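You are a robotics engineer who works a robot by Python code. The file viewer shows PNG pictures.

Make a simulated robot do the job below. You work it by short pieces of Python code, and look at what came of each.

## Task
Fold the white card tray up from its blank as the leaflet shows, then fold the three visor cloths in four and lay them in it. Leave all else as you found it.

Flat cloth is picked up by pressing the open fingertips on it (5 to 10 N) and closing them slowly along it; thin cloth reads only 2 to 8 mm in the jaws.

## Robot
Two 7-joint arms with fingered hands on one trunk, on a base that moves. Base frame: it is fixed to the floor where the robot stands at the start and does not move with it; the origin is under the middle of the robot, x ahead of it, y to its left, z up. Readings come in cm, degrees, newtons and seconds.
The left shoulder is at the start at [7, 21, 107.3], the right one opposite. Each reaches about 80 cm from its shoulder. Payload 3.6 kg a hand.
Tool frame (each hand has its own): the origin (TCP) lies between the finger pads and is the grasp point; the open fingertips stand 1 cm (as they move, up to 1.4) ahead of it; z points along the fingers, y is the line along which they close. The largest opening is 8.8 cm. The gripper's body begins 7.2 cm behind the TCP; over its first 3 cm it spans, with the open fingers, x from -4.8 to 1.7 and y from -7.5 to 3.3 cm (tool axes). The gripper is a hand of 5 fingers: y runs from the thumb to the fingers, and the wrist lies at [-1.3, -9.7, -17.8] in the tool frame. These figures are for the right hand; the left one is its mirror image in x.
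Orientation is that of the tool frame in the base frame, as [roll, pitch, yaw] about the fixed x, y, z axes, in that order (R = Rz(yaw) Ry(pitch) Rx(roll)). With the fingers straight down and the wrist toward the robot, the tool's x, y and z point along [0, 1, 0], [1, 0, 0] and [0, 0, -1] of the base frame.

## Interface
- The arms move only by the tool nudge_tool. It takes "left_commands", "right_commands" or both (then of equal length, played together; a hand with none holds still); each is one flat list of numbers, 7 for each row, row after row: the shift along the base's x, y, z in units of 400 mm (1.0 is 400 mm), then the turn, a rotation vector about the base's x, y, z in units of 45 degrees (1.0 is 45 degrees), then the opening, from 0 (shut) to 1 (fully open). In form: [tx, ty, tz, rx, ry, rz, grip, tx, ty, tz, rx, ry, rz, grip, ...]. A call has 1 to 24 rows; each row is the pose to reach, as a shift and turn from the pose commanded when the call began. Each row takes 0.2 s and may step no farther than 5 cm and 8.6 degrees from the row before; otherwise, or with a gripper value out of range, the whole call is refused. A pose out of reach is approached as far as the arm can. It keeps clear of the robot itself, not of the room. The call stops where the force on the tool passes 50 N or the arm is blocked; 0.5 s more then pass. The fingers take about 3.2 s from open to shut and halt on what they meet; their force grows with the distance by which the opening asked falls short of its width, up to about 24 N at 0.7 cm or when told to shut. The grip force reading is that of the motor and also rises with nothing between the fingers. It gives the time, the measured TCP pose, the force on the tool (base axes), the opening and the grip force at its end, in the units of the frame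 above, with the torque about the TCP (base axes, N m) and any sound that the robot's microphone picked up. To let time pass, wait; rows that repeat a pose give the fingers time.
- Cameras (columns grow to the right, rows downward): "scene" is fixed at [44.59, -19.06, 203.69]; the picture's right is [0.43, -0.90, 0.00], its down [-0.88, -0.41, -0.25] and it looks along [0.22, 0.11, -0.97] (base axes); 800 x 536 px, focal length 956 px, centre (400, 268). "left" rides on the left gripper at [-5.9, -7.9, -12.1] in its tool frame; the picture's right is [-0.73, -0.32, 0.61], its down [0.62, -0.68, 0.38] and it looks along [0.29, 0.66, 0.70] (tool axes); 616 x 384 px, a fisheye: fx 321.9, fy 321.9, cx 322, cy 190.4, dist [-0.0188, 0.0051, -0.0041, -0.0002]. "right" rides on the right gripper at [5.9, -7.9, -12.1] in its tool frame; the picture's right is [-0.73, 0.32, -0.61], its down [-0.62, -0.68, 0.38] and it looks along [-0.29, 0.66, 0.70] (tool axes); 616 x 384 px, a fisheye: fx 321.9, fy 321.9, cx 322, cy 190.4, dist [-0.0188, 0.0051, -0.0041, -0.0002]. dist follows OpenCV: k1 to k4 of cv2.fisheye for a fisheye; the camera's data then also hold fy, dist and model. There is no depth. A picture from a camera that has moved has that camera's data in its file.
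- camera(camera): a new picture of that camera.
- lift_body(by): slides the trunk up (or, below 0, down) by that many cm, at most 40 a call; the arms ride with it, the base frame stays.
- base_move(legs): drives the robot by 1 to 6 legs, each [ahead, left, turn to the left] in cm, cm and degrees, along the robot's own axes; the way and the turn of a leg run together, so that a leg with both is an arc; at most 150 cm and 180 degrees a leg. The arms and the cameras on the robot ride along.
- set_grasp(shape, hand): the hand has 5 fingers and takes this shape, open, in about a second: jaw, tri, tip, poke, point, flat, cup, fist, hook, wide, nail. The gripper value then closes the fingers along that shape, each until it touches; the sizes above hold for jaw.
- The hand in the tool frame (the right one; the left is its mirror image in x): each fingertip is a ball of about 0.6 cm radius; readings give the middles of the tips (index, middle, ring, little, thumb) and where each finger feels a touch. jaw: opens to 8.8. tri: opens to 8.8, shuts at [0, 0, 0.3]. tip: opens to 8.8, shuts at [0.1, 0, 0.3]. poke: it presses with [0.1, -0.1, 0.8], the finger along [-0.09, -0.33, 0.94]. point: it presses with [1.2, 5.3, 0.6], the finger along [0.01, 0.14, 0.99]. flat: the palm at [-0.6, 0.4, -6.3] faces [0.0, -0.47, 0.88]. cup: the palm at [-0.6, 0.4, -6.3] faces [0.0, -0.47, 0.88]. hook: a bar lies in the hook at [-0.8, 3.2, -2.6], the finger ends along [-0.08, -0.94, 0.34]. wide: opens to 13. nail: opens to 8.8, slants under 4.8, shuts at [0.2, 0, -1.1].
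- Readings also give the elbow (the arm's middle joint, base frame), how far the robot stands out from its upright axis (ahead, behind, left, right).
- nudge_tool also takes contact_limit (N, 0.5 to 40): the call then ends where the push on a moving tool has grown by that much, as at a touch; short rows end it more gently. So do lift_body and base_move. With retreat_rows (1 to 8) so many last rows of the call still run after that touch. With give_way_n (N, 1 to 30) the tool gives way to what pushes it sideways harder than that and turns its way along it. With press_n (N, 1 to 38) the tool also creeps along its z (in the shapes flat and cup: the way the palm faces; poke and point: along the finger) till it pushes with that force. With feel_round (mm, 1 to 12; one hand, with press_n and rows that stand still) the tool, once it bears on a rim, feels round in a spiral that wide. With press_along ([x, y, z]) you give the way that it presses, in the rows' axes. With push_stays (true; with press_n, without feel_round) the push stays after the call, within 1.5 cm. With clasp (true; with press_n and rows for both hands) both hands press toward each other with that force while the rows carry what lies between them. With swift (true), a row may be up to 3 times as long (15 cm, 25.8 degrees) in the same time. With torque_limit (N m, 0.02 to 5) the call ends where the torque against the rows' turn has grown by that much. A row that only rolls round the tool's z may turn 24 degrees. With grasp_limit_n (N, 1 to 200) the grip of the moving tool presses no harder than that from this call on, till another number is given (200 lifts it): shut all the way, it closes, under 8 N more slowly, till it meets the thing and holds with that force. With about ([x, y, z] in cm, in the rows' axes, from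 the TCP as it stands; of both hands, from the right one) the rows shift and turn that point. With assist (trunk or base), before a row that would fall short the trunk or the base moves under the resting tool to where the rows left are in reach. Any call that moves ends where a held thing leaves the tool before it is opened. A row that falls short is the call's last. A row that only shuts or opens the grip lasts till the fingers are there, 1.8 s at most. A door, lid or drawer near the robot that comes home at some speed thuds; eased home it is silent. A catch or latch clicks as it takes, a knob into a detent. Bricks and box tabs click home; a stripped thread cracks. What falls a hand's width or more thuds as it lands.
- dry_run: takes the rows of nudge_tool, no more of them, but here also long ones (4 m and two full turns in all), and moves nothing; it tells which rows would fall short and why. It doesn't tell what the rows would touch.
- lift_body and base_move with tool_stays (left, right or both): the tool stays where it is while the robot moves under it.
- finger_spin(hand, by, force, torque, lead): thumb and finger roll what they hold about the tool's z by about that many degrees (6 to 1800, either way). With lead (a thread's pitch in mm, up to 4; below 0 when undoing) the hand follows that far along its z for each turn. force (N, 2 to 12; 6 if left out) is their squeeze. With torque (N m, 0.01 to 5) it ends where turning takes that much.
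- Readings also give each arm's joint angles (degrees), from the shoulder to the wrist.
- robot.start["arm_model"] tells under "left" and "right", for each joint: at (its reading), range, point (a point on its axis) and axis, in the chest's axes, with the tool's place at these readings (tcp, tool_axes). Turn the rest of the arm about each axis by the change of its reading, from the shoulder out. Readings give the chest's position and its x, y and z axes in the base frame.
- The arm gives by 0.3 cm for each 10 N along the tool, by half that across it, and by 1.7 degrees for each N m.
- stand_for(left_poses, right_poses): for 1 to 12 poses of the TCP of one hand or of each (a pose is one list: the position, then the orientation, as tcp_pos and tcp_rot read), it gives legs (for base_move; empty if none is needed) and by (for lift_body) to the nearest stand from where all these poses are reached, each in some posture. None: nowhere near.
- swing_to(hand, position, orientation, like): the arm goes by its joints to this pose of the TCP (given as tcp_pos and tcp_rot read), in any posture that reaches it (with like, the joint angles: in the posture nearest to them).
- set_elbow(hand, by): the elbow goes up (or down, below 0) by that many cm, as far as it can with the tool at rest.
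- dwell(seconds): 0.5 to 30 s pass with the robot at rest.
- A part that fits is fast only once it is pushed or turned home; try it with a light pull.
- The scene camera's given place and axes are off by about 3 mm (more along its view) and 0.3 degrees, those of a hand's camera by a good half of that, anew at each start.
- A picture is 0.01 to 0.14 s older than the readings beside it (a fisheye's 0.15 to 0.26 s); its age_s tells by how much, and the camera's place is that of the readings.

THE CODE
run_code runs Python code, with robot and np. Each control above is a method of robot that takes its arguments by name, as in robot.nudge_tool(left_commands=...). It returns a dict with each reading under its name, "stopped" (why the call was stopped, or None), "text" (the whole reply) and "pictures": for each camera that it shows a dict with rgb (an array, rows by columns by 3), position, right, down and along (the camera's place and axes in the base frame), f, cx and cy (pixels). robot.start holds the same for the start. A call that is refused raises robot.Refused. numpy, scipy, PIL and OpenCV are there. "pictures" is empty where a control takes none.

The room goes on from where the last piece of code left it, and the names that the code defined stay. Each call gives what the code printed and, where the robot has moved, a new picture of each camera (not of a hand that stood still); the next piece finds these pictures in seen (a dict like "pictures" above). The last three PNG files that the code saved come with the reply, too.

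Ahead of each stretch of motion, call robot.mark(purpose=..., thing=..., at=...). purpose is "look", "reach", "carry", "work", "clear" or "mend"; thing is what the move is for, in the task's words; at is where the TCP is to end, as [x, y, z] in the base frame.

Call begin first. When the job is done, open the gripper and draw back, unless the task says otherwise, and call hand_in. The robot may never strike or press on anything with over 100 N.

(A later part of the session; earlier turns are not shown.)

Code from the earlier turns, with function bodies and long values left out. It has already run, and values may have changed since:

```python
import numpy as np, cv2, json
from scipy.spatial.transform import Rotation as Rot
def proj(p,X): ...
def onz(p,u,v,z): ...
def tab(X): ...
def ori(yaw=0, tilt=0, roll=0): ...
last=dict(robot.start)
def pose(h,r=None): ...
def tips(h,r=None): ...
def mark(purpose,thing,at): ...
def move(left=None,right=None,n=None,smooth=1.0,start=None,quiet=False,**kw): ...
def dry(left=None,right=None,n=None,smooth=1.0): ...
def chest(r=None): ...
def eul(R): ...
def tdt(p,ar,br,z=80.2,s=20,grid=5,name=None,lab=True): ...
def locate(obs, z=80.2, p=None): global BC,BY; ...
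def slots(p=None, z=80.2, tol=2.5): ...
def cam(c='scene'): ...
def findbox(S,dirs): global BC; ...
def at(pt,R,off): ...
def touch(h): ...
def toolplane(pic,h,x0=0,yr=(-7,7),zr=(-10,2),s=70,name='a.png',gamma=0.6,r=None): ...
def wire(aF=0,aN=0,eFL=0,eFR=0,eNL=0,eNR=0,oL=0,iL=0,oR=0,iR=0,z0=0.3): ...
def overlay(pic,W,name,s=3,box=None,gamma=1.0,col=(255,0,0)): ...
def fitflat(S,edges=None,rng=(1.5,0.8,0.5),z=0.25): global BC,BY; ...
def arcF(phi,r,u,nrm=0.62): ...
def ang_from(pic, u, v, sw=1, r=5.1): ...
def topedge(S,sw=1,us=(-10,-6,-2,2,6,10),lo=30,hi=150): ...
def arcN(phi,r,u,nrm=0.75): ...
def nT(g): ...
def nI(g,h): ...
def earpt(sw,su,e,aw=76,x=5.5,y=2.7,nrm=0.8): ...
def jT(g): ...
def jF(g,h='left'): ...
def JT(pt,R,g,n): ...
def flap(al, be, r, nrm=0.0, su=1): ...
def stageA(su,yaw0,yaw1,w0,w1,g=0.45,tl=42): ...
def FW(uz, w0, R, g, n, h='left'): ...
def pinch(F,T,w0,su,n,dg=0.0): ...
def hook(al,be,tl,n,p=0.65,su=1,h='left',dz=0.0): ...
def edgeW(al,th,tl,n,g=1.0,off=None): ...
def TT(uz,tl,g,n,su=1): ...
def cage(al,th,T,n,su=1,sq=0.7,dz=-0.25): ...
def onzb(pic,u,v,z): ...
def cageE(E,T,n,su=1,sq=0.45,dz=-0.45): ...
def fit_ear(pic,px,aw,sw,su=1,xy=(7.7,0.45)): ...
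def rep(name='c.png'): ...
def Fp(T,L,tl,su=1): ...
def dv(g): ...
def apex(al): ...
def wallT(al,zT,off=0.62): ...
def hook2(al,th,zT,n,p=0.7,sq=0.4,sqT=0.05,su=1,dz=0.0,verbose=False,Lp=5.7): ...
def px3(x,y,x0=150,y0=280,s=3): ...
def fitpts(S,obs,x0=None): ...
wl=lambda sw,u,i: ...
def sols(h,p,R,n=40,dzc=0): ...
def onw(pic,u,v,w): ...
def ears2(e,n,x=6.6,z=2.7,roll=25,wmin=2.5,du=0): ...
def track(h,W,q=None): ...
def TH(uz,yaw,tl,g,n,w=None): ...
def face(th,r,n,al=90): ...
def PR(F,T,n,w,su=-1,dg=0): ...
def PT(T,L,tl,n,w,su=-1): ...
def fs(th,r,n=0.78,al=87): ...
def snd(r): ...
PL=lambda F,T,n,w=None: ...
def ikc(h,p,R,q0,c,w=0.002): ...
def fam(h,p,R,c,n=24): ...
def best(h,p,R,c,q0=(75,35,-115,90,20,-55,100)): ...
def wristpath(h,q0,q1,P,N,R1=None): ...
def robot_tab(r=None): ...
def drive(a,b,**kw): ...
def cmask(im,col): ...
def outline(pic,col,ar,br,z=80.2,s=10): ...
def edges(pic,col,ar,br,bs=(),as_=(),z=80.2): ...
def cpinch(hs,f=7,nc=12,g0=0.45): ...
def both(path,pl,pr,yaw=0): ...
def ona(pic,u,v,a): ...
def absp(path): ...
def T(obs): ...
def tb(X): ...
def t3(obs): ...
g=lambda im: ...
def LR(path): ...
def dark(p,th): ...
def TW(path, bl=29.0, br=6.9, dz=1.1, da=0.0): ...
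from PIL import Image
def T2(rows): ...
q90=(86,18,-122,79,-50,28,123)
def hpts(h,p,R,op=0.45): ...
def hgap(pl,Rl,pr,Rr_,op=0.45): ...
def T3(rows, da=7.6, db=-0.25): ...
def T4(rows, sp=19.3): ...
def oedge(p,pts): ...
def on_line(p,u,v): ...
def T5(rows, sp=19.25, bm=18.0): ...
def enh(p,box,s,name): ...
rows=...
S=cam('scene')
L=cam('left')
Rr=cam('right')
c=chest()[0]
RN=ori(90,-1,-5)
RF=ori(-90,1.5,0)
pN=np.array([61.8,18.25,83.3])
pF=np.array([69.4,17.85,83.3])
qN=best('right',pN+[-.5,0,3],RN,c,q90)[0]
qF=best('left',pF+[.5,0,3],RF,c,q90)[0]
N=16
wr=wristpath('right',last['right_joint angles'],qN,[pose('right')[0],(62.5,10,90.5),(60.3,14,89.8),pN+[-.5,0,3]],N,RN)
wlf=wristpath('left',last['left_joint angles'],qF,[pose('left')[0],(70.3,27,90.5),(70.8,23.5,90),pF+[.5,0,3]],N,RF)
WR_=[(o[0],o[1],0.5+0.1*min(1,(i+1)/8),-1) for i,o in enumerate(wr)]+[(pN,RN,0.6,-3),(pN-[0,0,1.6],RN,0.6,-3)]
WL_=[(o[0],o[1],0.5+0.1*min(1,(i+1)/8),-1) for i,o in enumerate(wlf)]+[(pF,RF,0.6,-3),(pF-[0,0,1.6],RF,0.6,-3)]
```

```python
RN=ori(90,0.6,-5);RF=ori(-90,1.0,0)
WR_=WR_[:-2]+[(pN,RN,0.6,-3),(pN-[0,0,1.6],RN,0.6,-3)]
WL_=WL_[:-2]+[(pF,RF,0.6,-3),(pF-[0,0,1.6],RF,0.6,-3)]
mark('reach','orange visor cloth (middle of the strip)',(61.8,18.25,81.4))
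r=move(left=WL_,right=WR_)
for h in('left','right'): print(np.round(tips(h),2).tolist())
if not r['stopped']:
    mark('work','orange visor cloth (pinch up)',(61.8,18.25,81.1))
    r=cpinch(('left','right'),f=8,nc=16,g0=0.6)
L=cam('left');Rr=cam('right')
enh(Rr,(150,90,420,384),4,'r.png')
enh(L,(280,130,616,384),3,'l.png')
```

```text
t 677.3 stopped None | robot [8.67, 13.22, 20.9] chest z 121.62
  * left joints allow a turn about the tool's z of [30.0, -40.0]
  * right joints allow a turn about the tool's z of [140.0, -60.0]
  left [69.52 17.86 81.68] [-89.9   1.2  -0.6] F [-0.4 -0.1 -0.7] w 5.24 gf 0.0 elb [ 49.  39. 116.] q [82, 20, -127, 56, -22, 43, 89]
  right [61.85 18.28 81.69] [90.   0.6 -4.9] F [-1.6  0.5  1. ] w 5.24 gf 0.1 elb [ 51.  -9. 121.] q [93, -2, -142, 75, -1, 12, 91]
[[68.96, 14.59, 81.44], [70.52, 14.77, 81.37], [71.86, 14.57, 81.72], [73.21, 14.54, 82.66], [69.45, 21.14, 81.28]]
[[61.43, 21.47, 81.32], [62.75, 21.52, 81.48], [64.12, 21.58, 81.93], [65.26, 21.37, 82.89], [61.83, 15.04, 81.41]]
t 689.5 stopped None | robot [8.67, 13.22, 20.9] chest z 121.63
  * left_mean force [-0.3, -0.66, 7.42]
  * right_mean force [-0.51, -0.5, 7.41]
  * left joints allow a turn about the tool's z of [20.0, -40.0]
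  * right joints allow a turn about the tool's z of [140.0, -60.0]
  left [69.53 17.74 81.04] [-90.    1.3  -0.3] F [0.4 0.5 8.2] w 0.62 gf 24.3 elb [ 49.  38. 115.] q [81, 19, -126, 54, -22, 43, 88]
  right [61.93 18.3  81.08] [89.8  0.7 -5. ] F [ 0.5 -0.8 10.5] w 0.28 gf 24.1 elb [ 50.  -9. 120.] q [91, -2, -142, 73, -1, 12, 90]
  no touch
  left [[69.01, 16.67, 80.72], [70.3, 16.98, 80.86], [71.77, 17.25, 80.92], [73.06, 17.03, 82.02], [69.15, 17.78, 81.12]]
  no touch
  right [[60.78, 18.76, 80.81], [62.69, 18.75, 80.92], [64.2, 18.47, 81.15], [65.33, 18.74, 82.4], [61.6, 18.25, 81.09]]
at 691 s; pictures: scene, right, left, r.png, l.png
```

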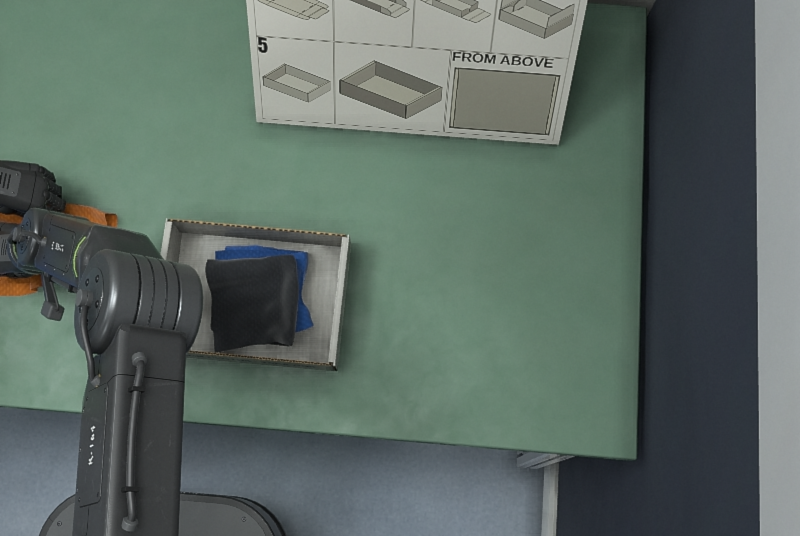

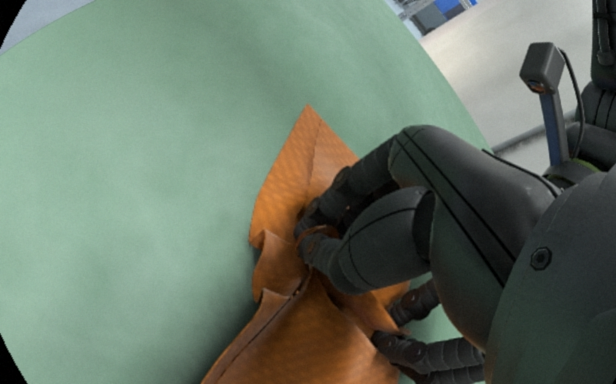

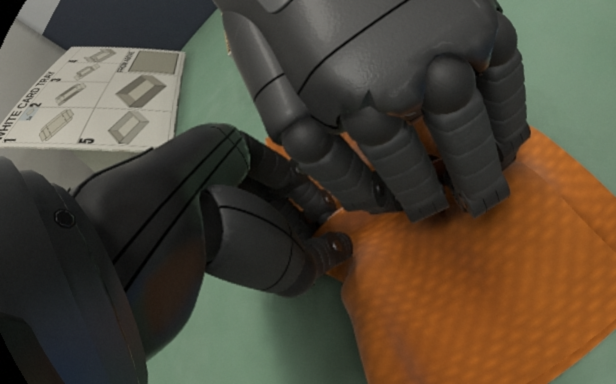

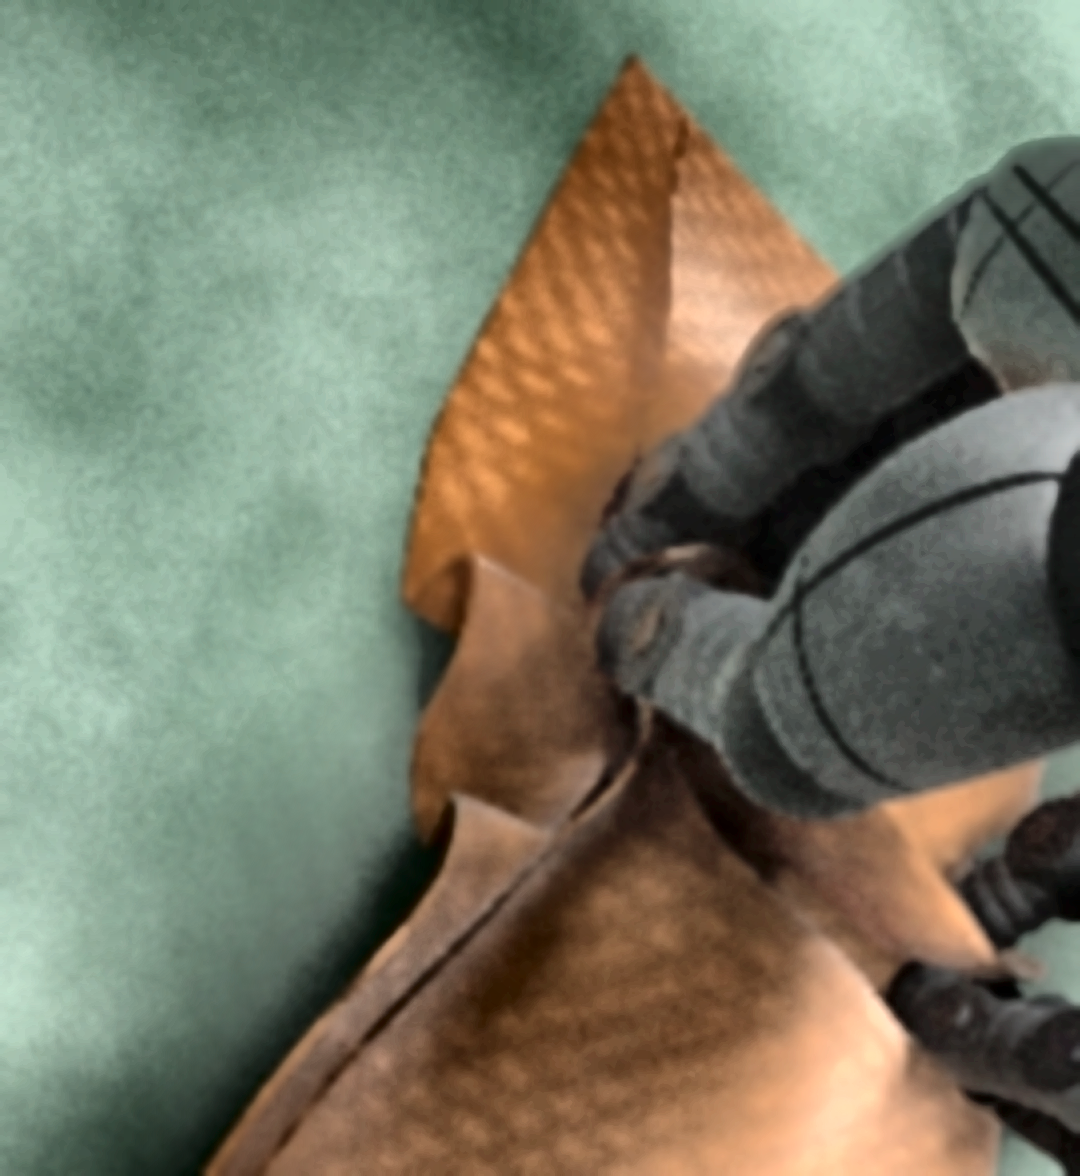

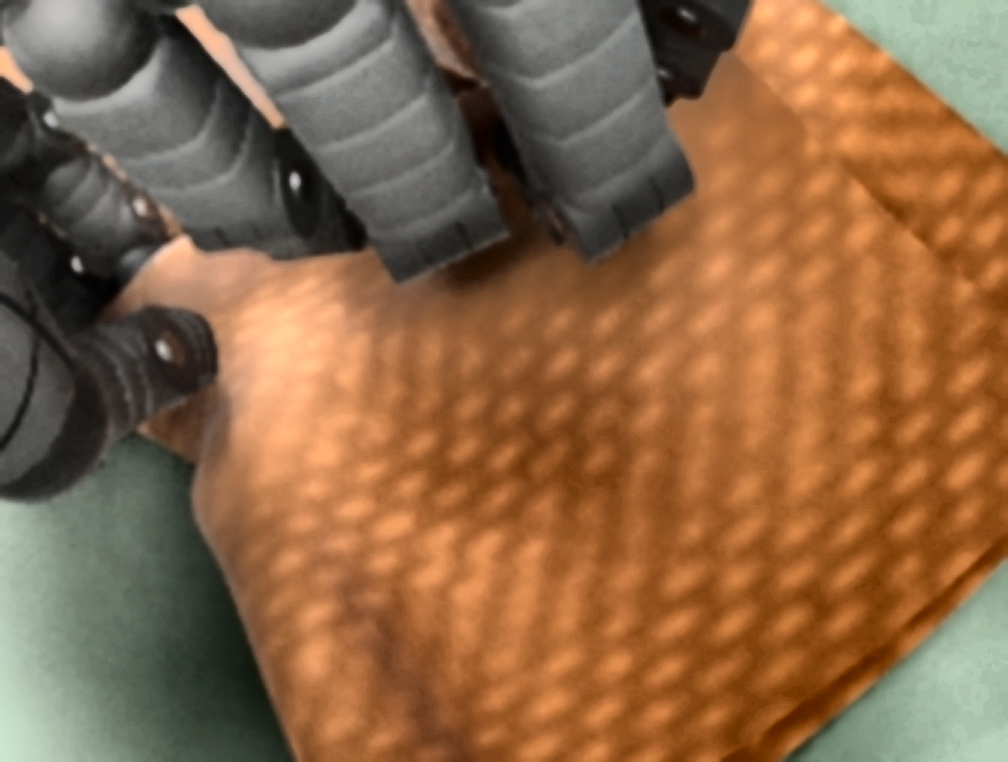

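```python
pl=pose('left')[0];pr=pose('right')[0]
mark('carry','orange visor cloth',(61.9,18.3,85.5))
r=move(left=[(np.array([pl[0],pl[1],85.5]),RF,0,-6)],right=[(np.array([pr[0],pr[1],85.5]),RN,0,-6)])
L=cam('left');Rr=cam('right');S=cam('scene')
enh(Rr,(130,130,420,384),4,'r.png')
enh(L,(280,130,616,384),3,'l.png')
for h in('left','right'): print(np.round(tips(h),2).tolist())
```

```text
t 692.8 stopped None | robot [8.67, 13.22, 20.9] chest z 121.62
  * left joints allow a turn about the tool's z of [30.0, -30.0]
  * right joints allow a turn about the tool's z of [140.0, -70.0]
  left [69.44 17.89 85.11] [-90.    0.6   0. ] F [-0.3 -0.3 -1.3] w 0.28 gf 24.1 elb [ 49.  40. 119.] q [88, 22, -128, 64, -24, 41, 93]
  right [61.91 18.27 85.14] [90.   0.6 -4.9] F [-0.9 -0.4 -0.1] w 0.19 gf 24.0 elb [ 50.  -9. 124.] q [99, -1, -142, 80, 1, 12, 93]
[[68.66, 16.73, 84.71], [70.36, 17.82, 85.21], [71.7, 17.56, 85.0], [73.02, 17.37, 86.11], [68.72, 17.71, 85.25]]
[[61.3, 18.9, 84.84], [62.66, 18.72, 84.98], [64.18, 18.44, 85.21], [65.27, 18.47, 86.41], [61.8, 18.31, 85.2]]
at 693 s; pictures: scene, right, left, r.png, l.png
```

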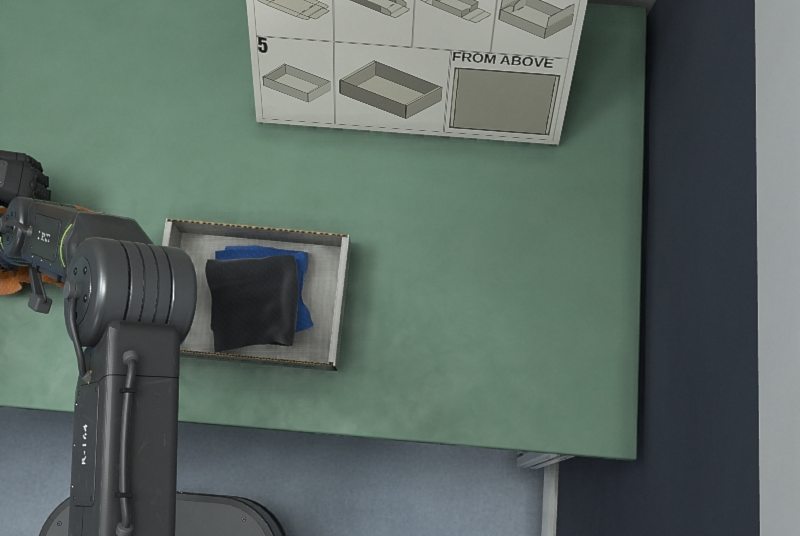

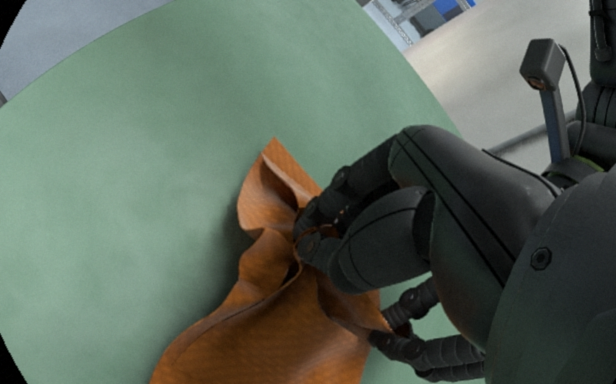

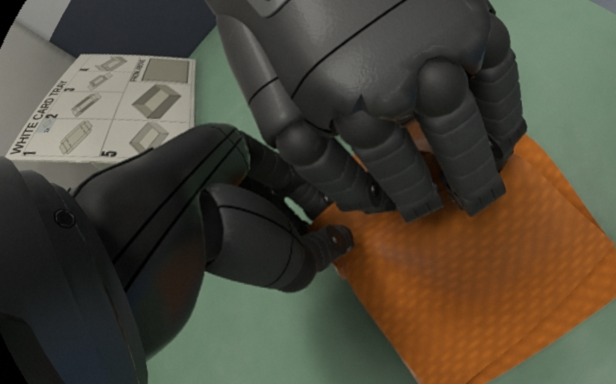

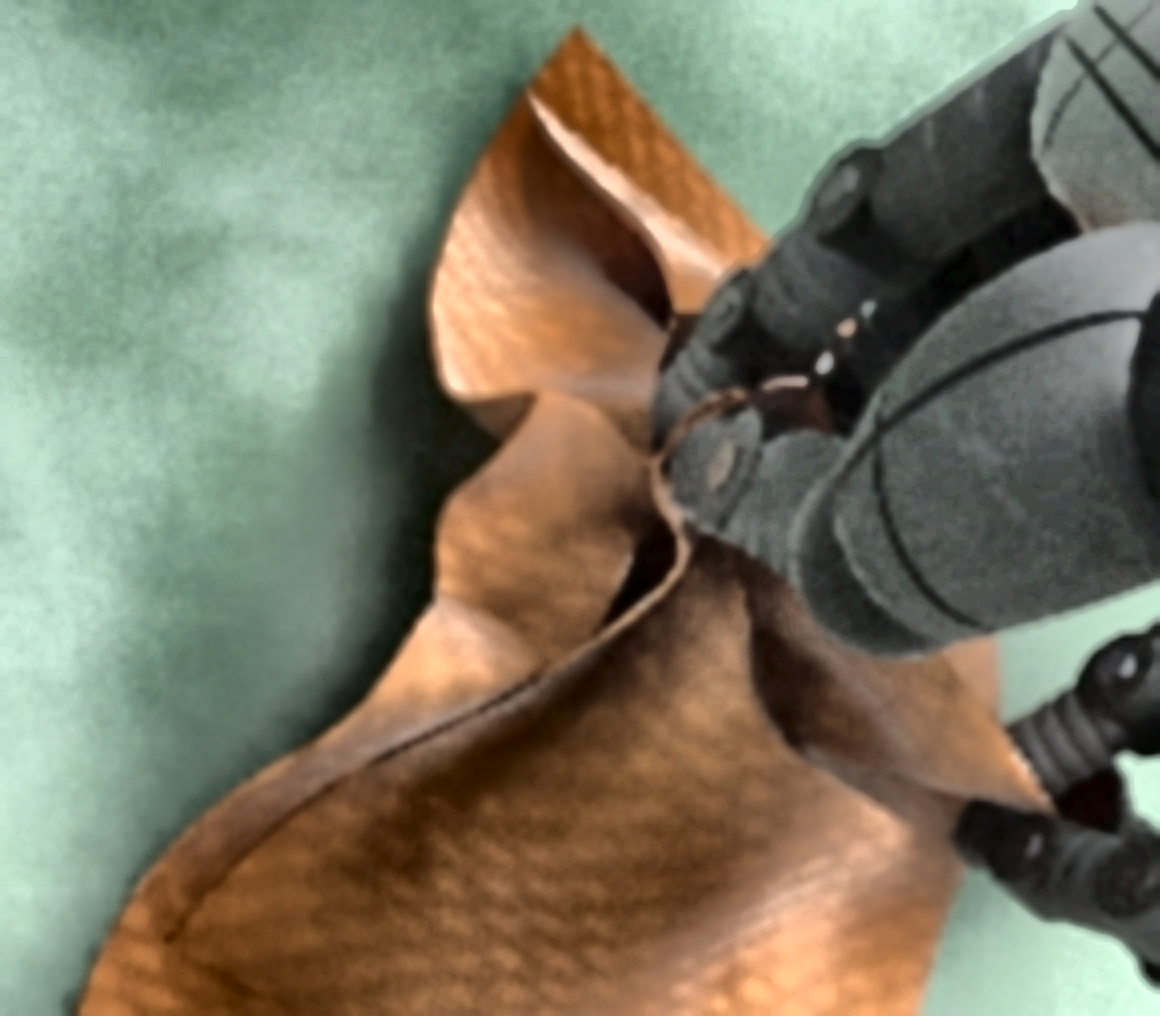

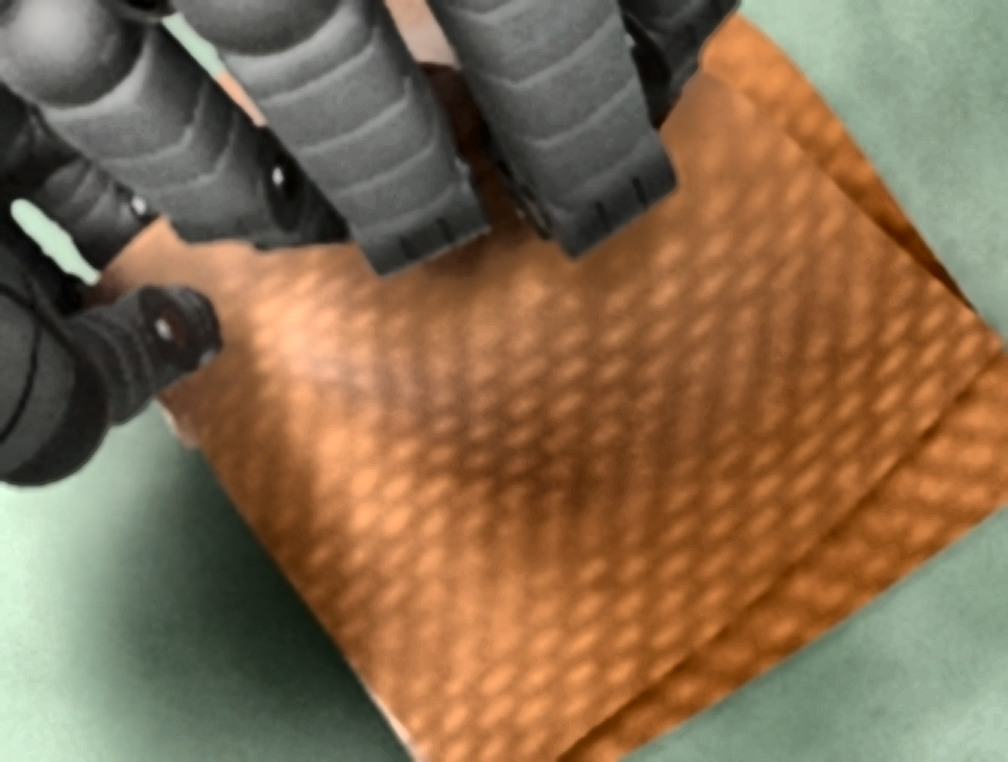

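```python
enh(S,(0,190,130,320),8,'s.png')
for nm,(u,v) in dict(r1=(265,228),v=(240,256),r2=(240,281),lo=(243,226)).items():
    print(nm,[(z,tab(onz(Rr,u,v,z))[:2].round(1).tolist(),proj(S,onz(Rr,u,v,z)).round(0).tolist()) for z in (80.5,82,83.5,85)])
print(t3([(Rr,263,153),(L,612,243)]), tab(onz(Rr,274,137,80.4)))
```

```text
r1 [(80.5, [61.0, 20.5], [10.0, 277.0]), (82, [60.4, 19.6], [12.0, 279.0]), (83.5, [59.8, 18.6], [14.0, 281.0]), (85, [59.3, 17.7], [16.0, 283.0])]
v [(80.5, [60.4, 18.0], [29.0, 282.0]), (82, [59.9, 17.2], [29.0, 284.0]), (83.5, [59.4, 16.5], [30.0, 285.0]), (85, [58.9, 15.8], [30.0, 287.0])]
r2 [(80.5, [61.2, 16.7], [39.0, 278.0]), (82, [60.6, 16.1], [39.0, 280.0]), (83.5, [60.0, 15.5], [38.0, 282.0]), (85, [59.4, 14.9], [38.0, 284.0])]
lo [(80.5, [59.7, 19.6], [15.0, 287.0]), (82, [59.2, 18.8], [17.0, 288.0]), (83.5, [58.8, 17.9], [18.0, 289.0]), (85, [58.4, 17.0], [20.0, 290.0])]
(array([58.12, 25.01, 80.5 ]), [0.02, 0.02]) [58.11513559 26.97249123 80.4       ]
at 693 s; pictures: s.png
```

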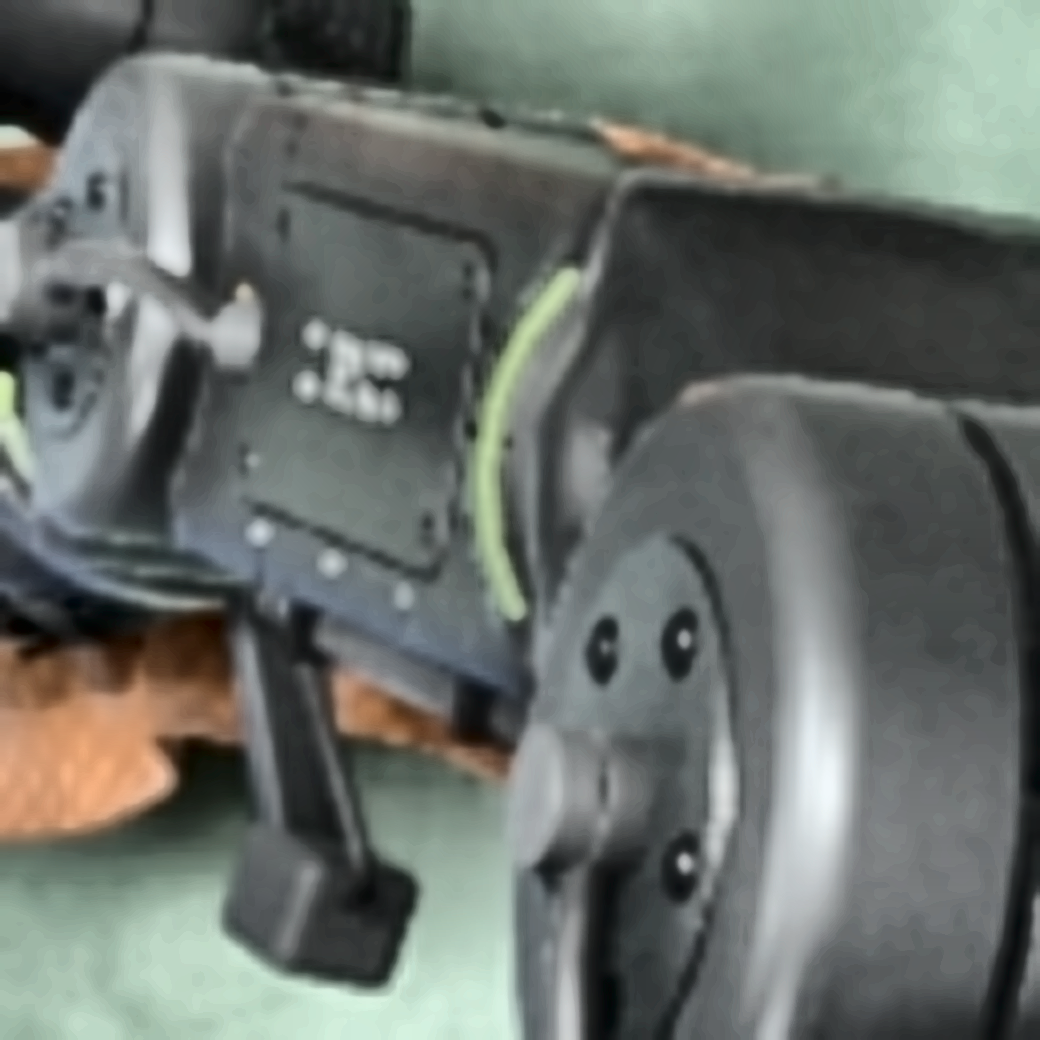

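```python
r=move(left=[(np.array([pl[0]-0.15,pl[1]+0.1,90.0]),RF,0,-6)],right=[(np.array([pr[0],pr[1],90.0]),RN,0,-6)])
L=cam('left');Rr=cam('right');S=cam('scene')
enh(Rr,(130,130,420,384),4,'r.png')
enh(L,(280,130,616,384),3,'l.png')
enh(S,(0,190,130,320),7,'s.png')
for h in('left','right'): print(np.round(tips(h),2).tolist())
```

```text
t 694.9 stopped None | robot [8.67, 13.22, 20.9] chest z 121.72
  * left joints allow a turn about the tool's z of [40.0, -30.0]
  * right joints allow a turn about the tool's z of [100.0, -70.0]
  left [69.37 17.84 89.97] [-90.    1.1   0. ] F [-0.4 -0.1 -1.3] w 0.25 gf 24.5 elb [ 49.  41. 122.] q [95, 24, -129, 70, -24, 42, 97]
  right [61.97 18.32 89.98] [90.   0.6 -4.9] F [-1.2  0.  -0.2] w 0.19 gf 23.8 elb [ 50. -10. 128.] q [106, 0, -141, 85, -3, 13, 100]
[[68.59, 16.67, 89.58], [70.2, 18.04, 90.13], [71.64, 17.44, 89.87], [73.02, 17.5, 91.0], [68.65, 17.67, 90.11]]
[[61.36, 18.95, 89.68], [62.72, 18.77, 89.82], [64.24, 18.5, 90.05], [65.33, 18.52, 91.25], [61.86, 18.36, 90.04]]
at 695 s; pictures: scene, right, left, r.png, l.png, s.png
```

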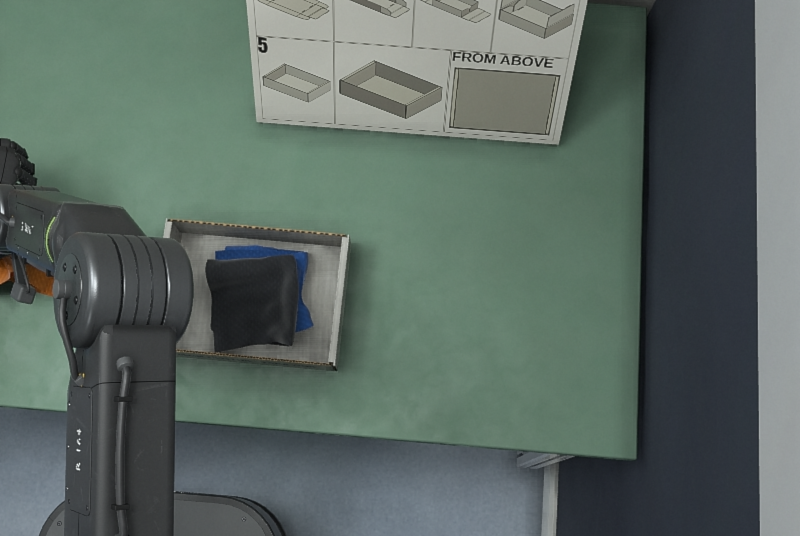

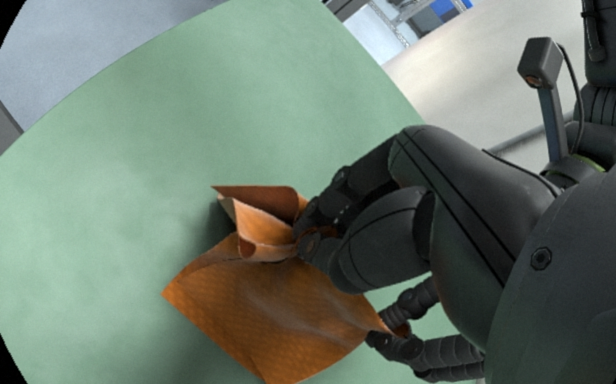

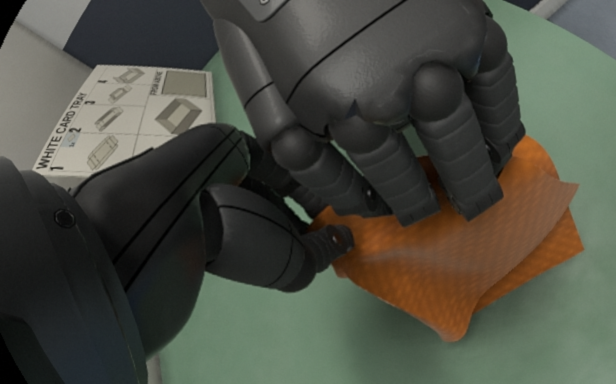

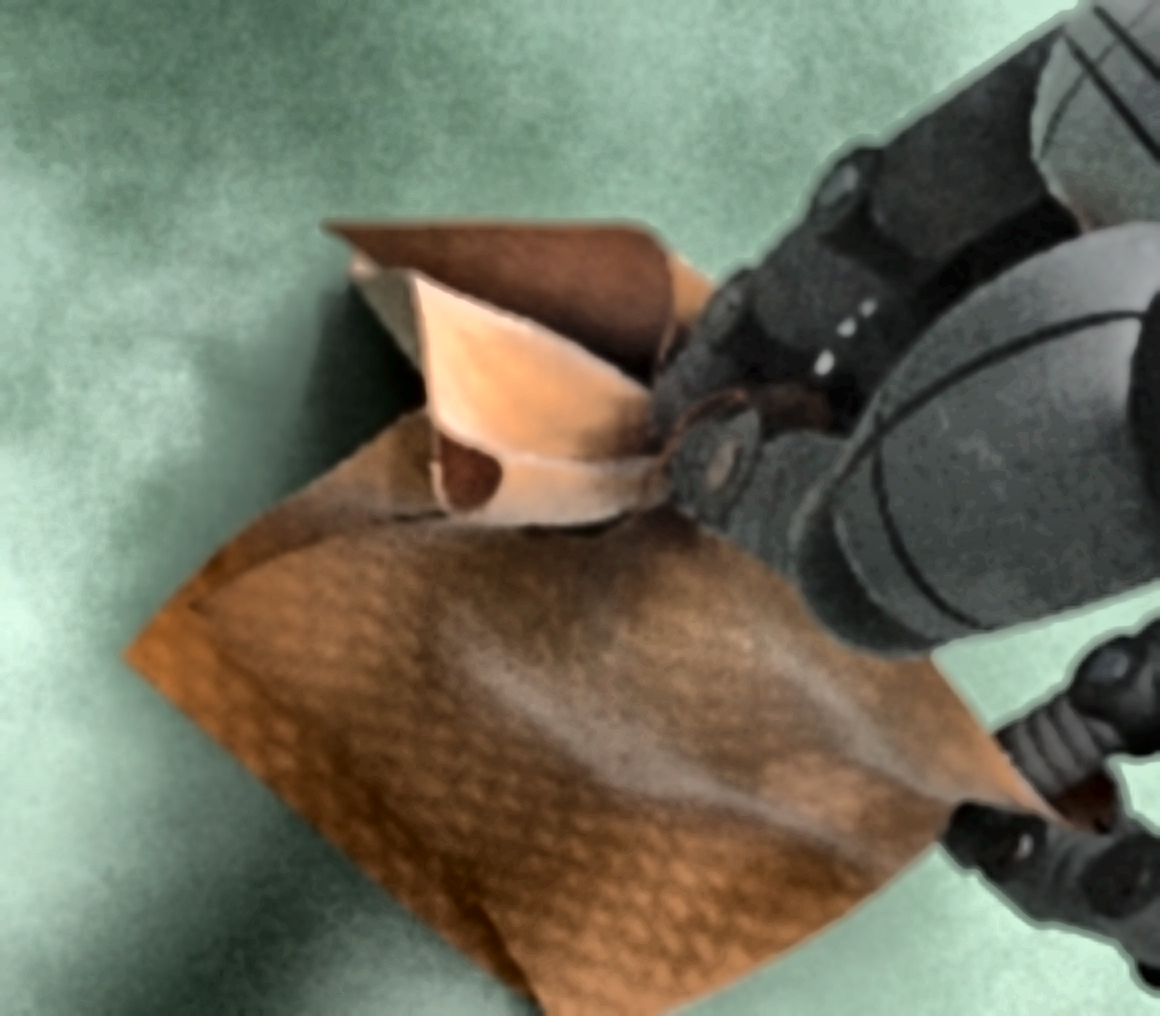

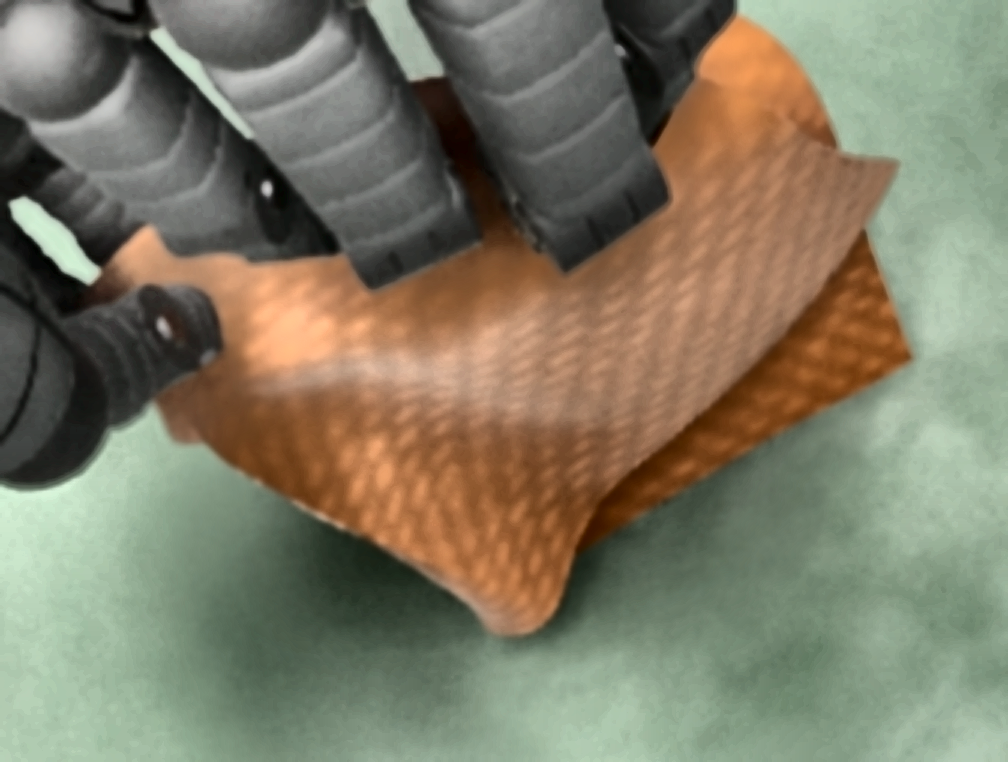

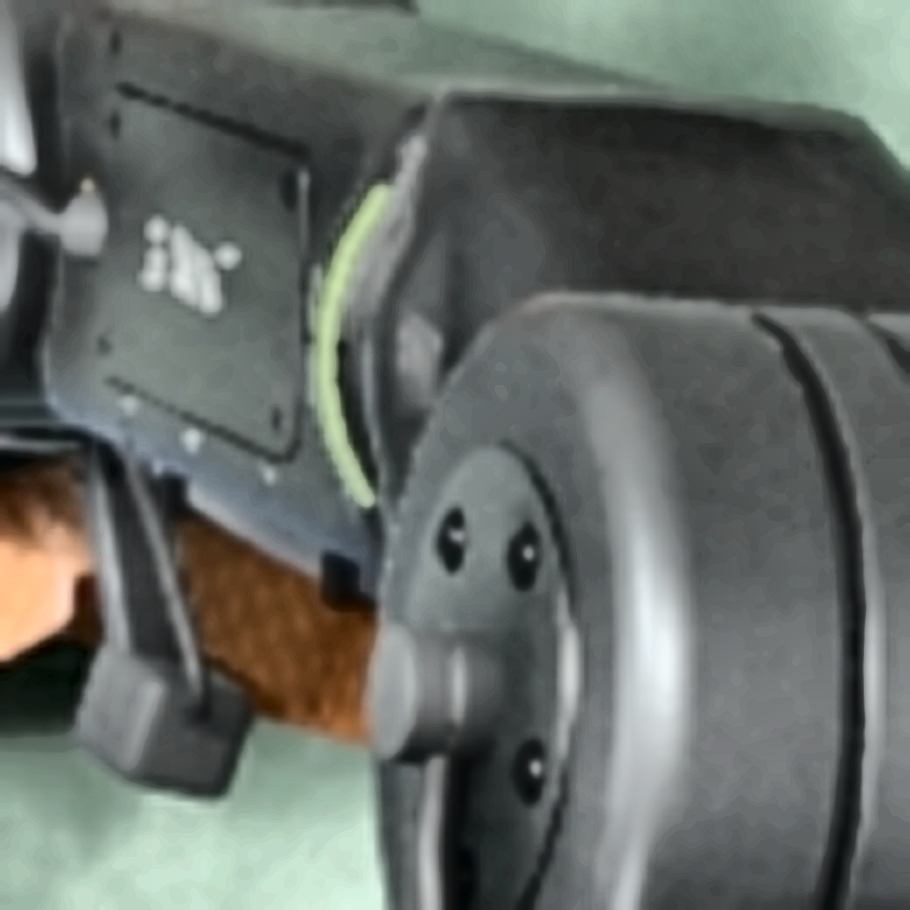

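```python
print('top left',t3([(L,579,184),(Rr,211,186)]))
print('under left',t3([(L,584,249),(Rr,218,195)]))
print('under right',tab(onz(Rr,161,293,80.4)).round(1),'top right',tab(onz(Rr,178,281,80.7)).round(1))
print('far left',[(z,tab(onz(L,453,341,z)).round(1).tolist()) for z in(80.5,82,84)])
print('wing',t3([(Rr,240,258),(S,12,268)]))
print('far right',[(z,tab(onz(Rr,266,384,z)).round(1).tolist()) for z in(80.5,82)])
```

```text
top left (array([56.91, 21.06, 84.16]), [0.01, 0.01])
under left (array([58.18, 23.48, 80.02]), [0.07, 0.07])
under right [58.7 14.5 80.4] top right [59.2 15.8 80.7]
far left [(80.5, [68.6, 23.1, 80.5]), (82, [68.2, 23.3, 82.0]), (84, [67.8, 23.6, 84.0])]
wing (array([62.18, 20.3 , 80.6 ]), [0.16, 0.16])
far right [(80.5, [68.6, 12.8, 80.5]), (82, [67.6, 12.6, 82.0])]
at 695 s; pictures: none, as the robot has not moved
```

```python
def T3(rows,da=7.4,db=-0.45):
    return dict(left=[(np.array([a+da,b+db,z]),ori(-90,-t+1.0,0),gg,n) for a,b,z,t,gg,n in rows],right=[(np.array([a,b,z]),ori(90,t+0.6,-5),gg,n) for a,b,z,t,gg,n in rows])
rows=[(61.8,18.2,93.5,0,0,-4),(60,17.5,97,0,0,-4),(58.0,16.5,99.0,0,0,-4)]
d=dry(**T3(rows))
if d['text'].startswith('every'):
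    mark('carry','orange visor cloth',(57.7,-14,85))
    r=move(**T3(rows))
    if not r['stopped']:
        r=drive(12.8,-4.0)
L=cam('left');Rr=cam('right');S=cam('scene')
enh(Rr,(130,130,420,384),4,'r.png')
enh(L,(280,130,616,384),3,'l.png')
enh(S,(40,210,360,380),4,'s.png')
```

```text
12 rows: every row is in reach
left fingertips at the last pose, as now bent (base frame): [[55.3, 36.6, 98.6], [56.4, 38.4, 99.1], [57.8, 38.5, 98.9], [59.1, 38.9, 100.0], [55.0, 37.5, 99.1]]
right fingertips at the last pose, as now bent (base frame): [[47.7, 36.3, 98.6], [49.2, 36.7, 98.9], [50.6, 36.9, 99.1], [51.5, 37.4, 100.3], [48.3, 35.9, 99.1]]
t 697.8 stopped None | robot [8.67, 13.22, 20.9] chest z 121.65
  * left joints allow a turn about the tool's z of [50.0, -30.0]
  * right joints allow a turn about the tool's z of [70.0, -80.0]
  left [65.42 15.99 98.97] [-90.    1.1   0.1] F [-0.4  0.  -1.1] w 0.25 gf 23.7 elb [ 47.  44. 129.] q [110, 29, -130, 88, -29, 40, 111]
  right [57.96 16.47 99.  ] [90.2  0.6 -5.4] F [-1.2 -0.6  0. ] w 0.19 gf 24.8 elb [ 47. -12. 137.] q [124, 5, -140, 103, 0, 12, 104]
t 700.1 stopped None | robot [13.48, 0.35, 20.7] chest z 121.65
  left [65.44  2.54 99.02] [-90.1   1.1   0. ] F [-0.5 -0.2 -0.7] w 0.25 gf 23.7 elb [ 47.  30. 129.] q [110, 29, -130, 88, -29, 40, 111]
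  right [58.    2.98 98.98] [90.1  0.5 -5.3] F [-1.3 -1.3 -0.1] w 0.19 gf 23.7 elb [ 47. -26. 137.] q [124, 5, -140, 103, 0, 12, 104]
SOUND []
(array([12.74122712, -4.41520458]), 0.09999999999999787)
at 701 s; pictures: scene, right, left, r.png, l.png, s.png
```

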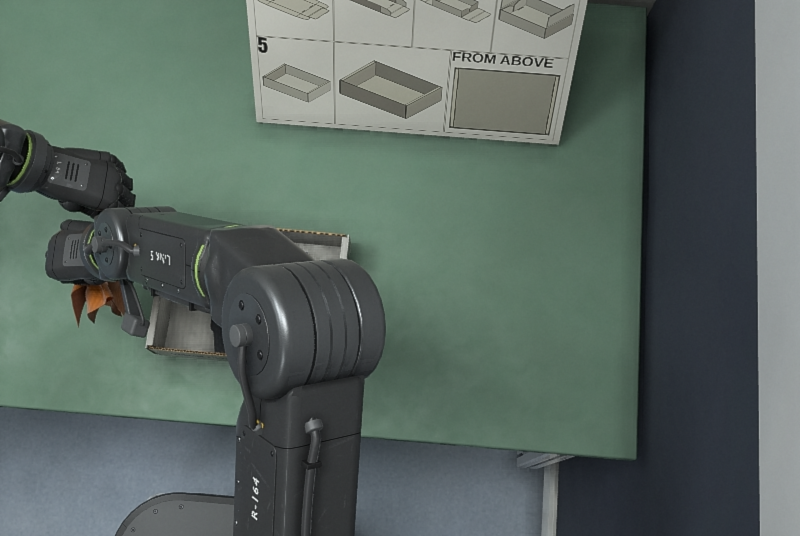

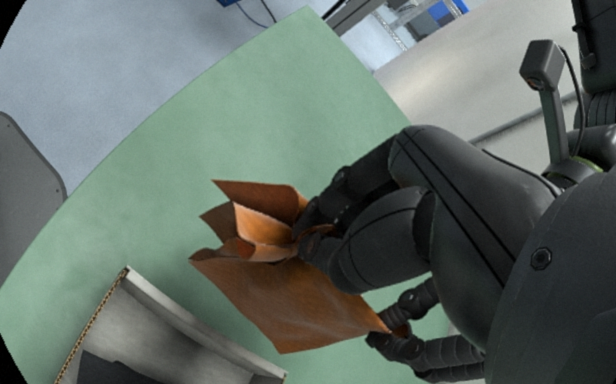

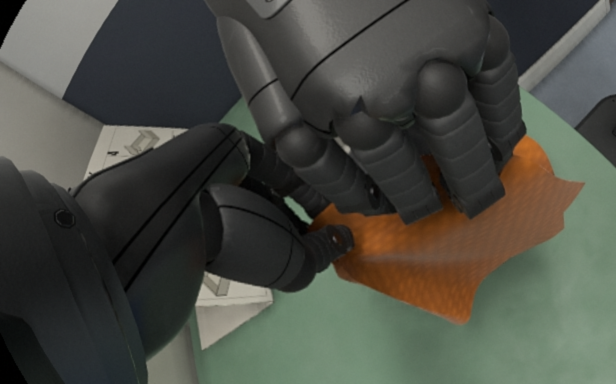

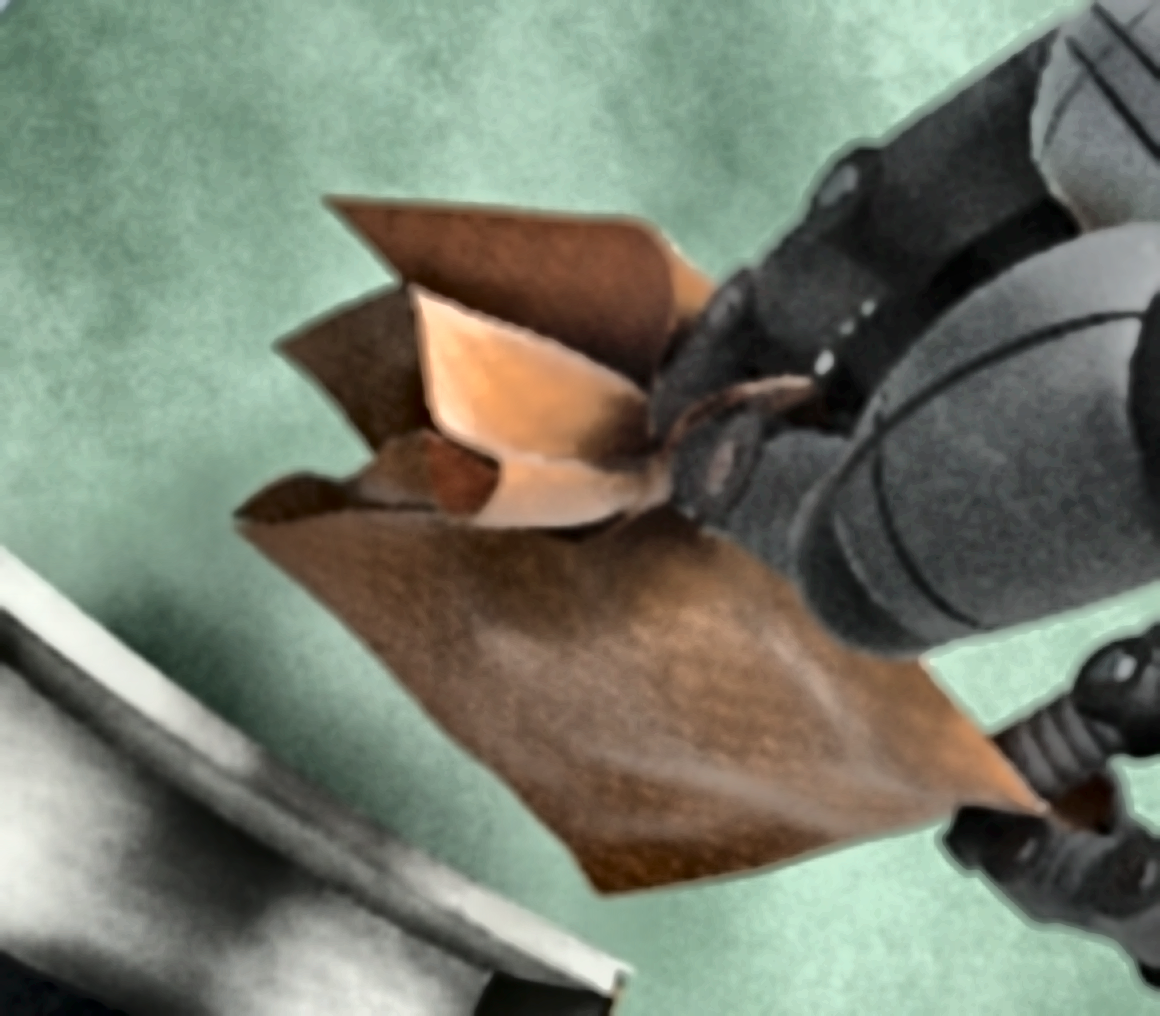

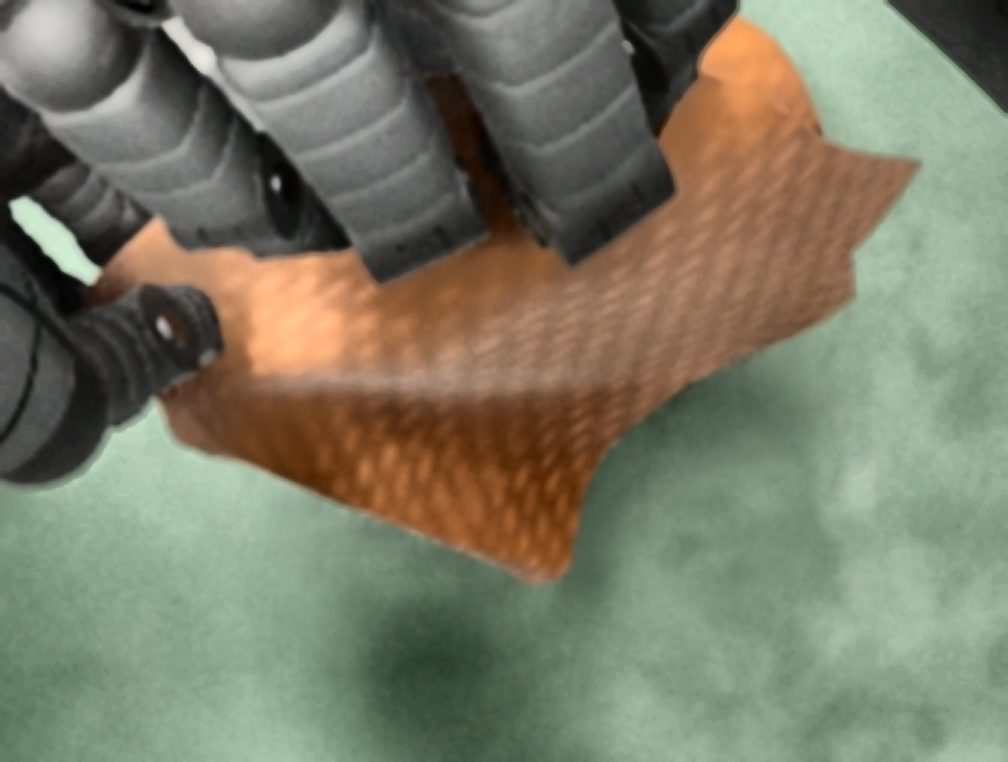

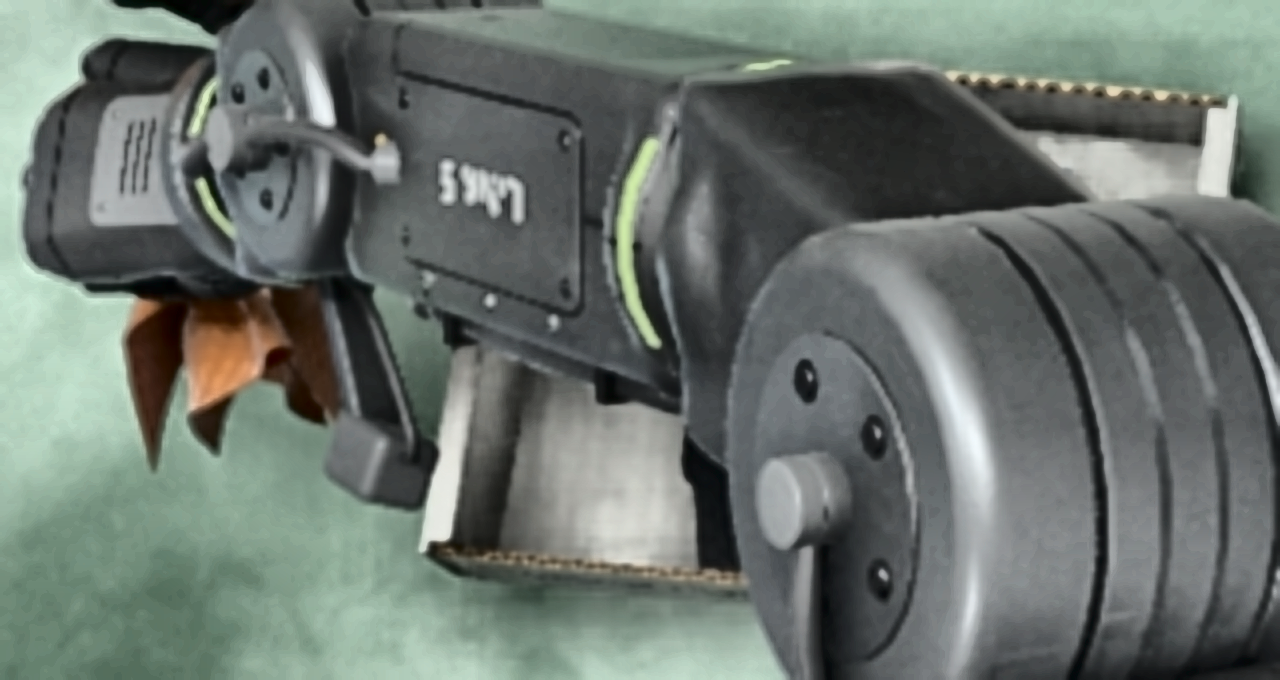

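```python
print('top left',t3([(L,586,183),(Rr,211,179.5),(S,78.5,327.5)]))
print('under left',t3([(Rr,198.5,217),(S,94.5,323.5)]),t3([(L,565,229),(Rr,198.5,217)]))
print('right',t3([(Rr,188.5,259),(S,121,316)]))
print('far right',[(z,tab(onz(Rr,281,354,z)).round(1).tolist()) for z in(86,87.5,89,90.5)])
print('far left',[(z,tab(onz(L,463,324,z)).round(1).tolist()) for z in(86,87.5,89,90.5)])
print('wing',t3([(Rr,233,201.5),(S,86.5,312.5)]),t3([(Rr,238,235),(S,105,303)]))
print('black near-left corner',[(z,tab(onz(Rr,82,350,z)).round(1).tolist()) for z in(81,82)])
```

```text
top left (array([52.74,  5.9 , 93.31]), [0.14, 0.04, 0.17])
under left (array([54.12,  5.37, 89.25]), [0.06, 0.06]) (array([54.18,  5.97, 88.05]), [0.05, 0.05])
right (array([55.66,  3.02, 87.12]), [0.1, 0.1])
far right [(86, [67.3, 1.0, 86.0]), (87.5, [66.3, 0.7, 87.5]), (89, [65.3, 0.3, 89.0]), (90.5, [64.3, -0.1, 90.5])]
far left [(86, [64.2, 6.5, 86.0]), (87.5, [63.9, 6.8, 87.5]), (89, [63.6, 7.0, 89.0]), (90.5, [63.4, 7.3, 90.5])]
wing (array([54.28,  4.41, 95.47]), [0.06, 0.06]) (array([55.13,  1.95, 97.22]), [0.19, 0.19])
black near-left corner [(81, [52.9, -7.9, 81.0]), (82, [52.9, -7.8, 82.0])]
at 701 s; pictures: none, as the robot has not moved
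```

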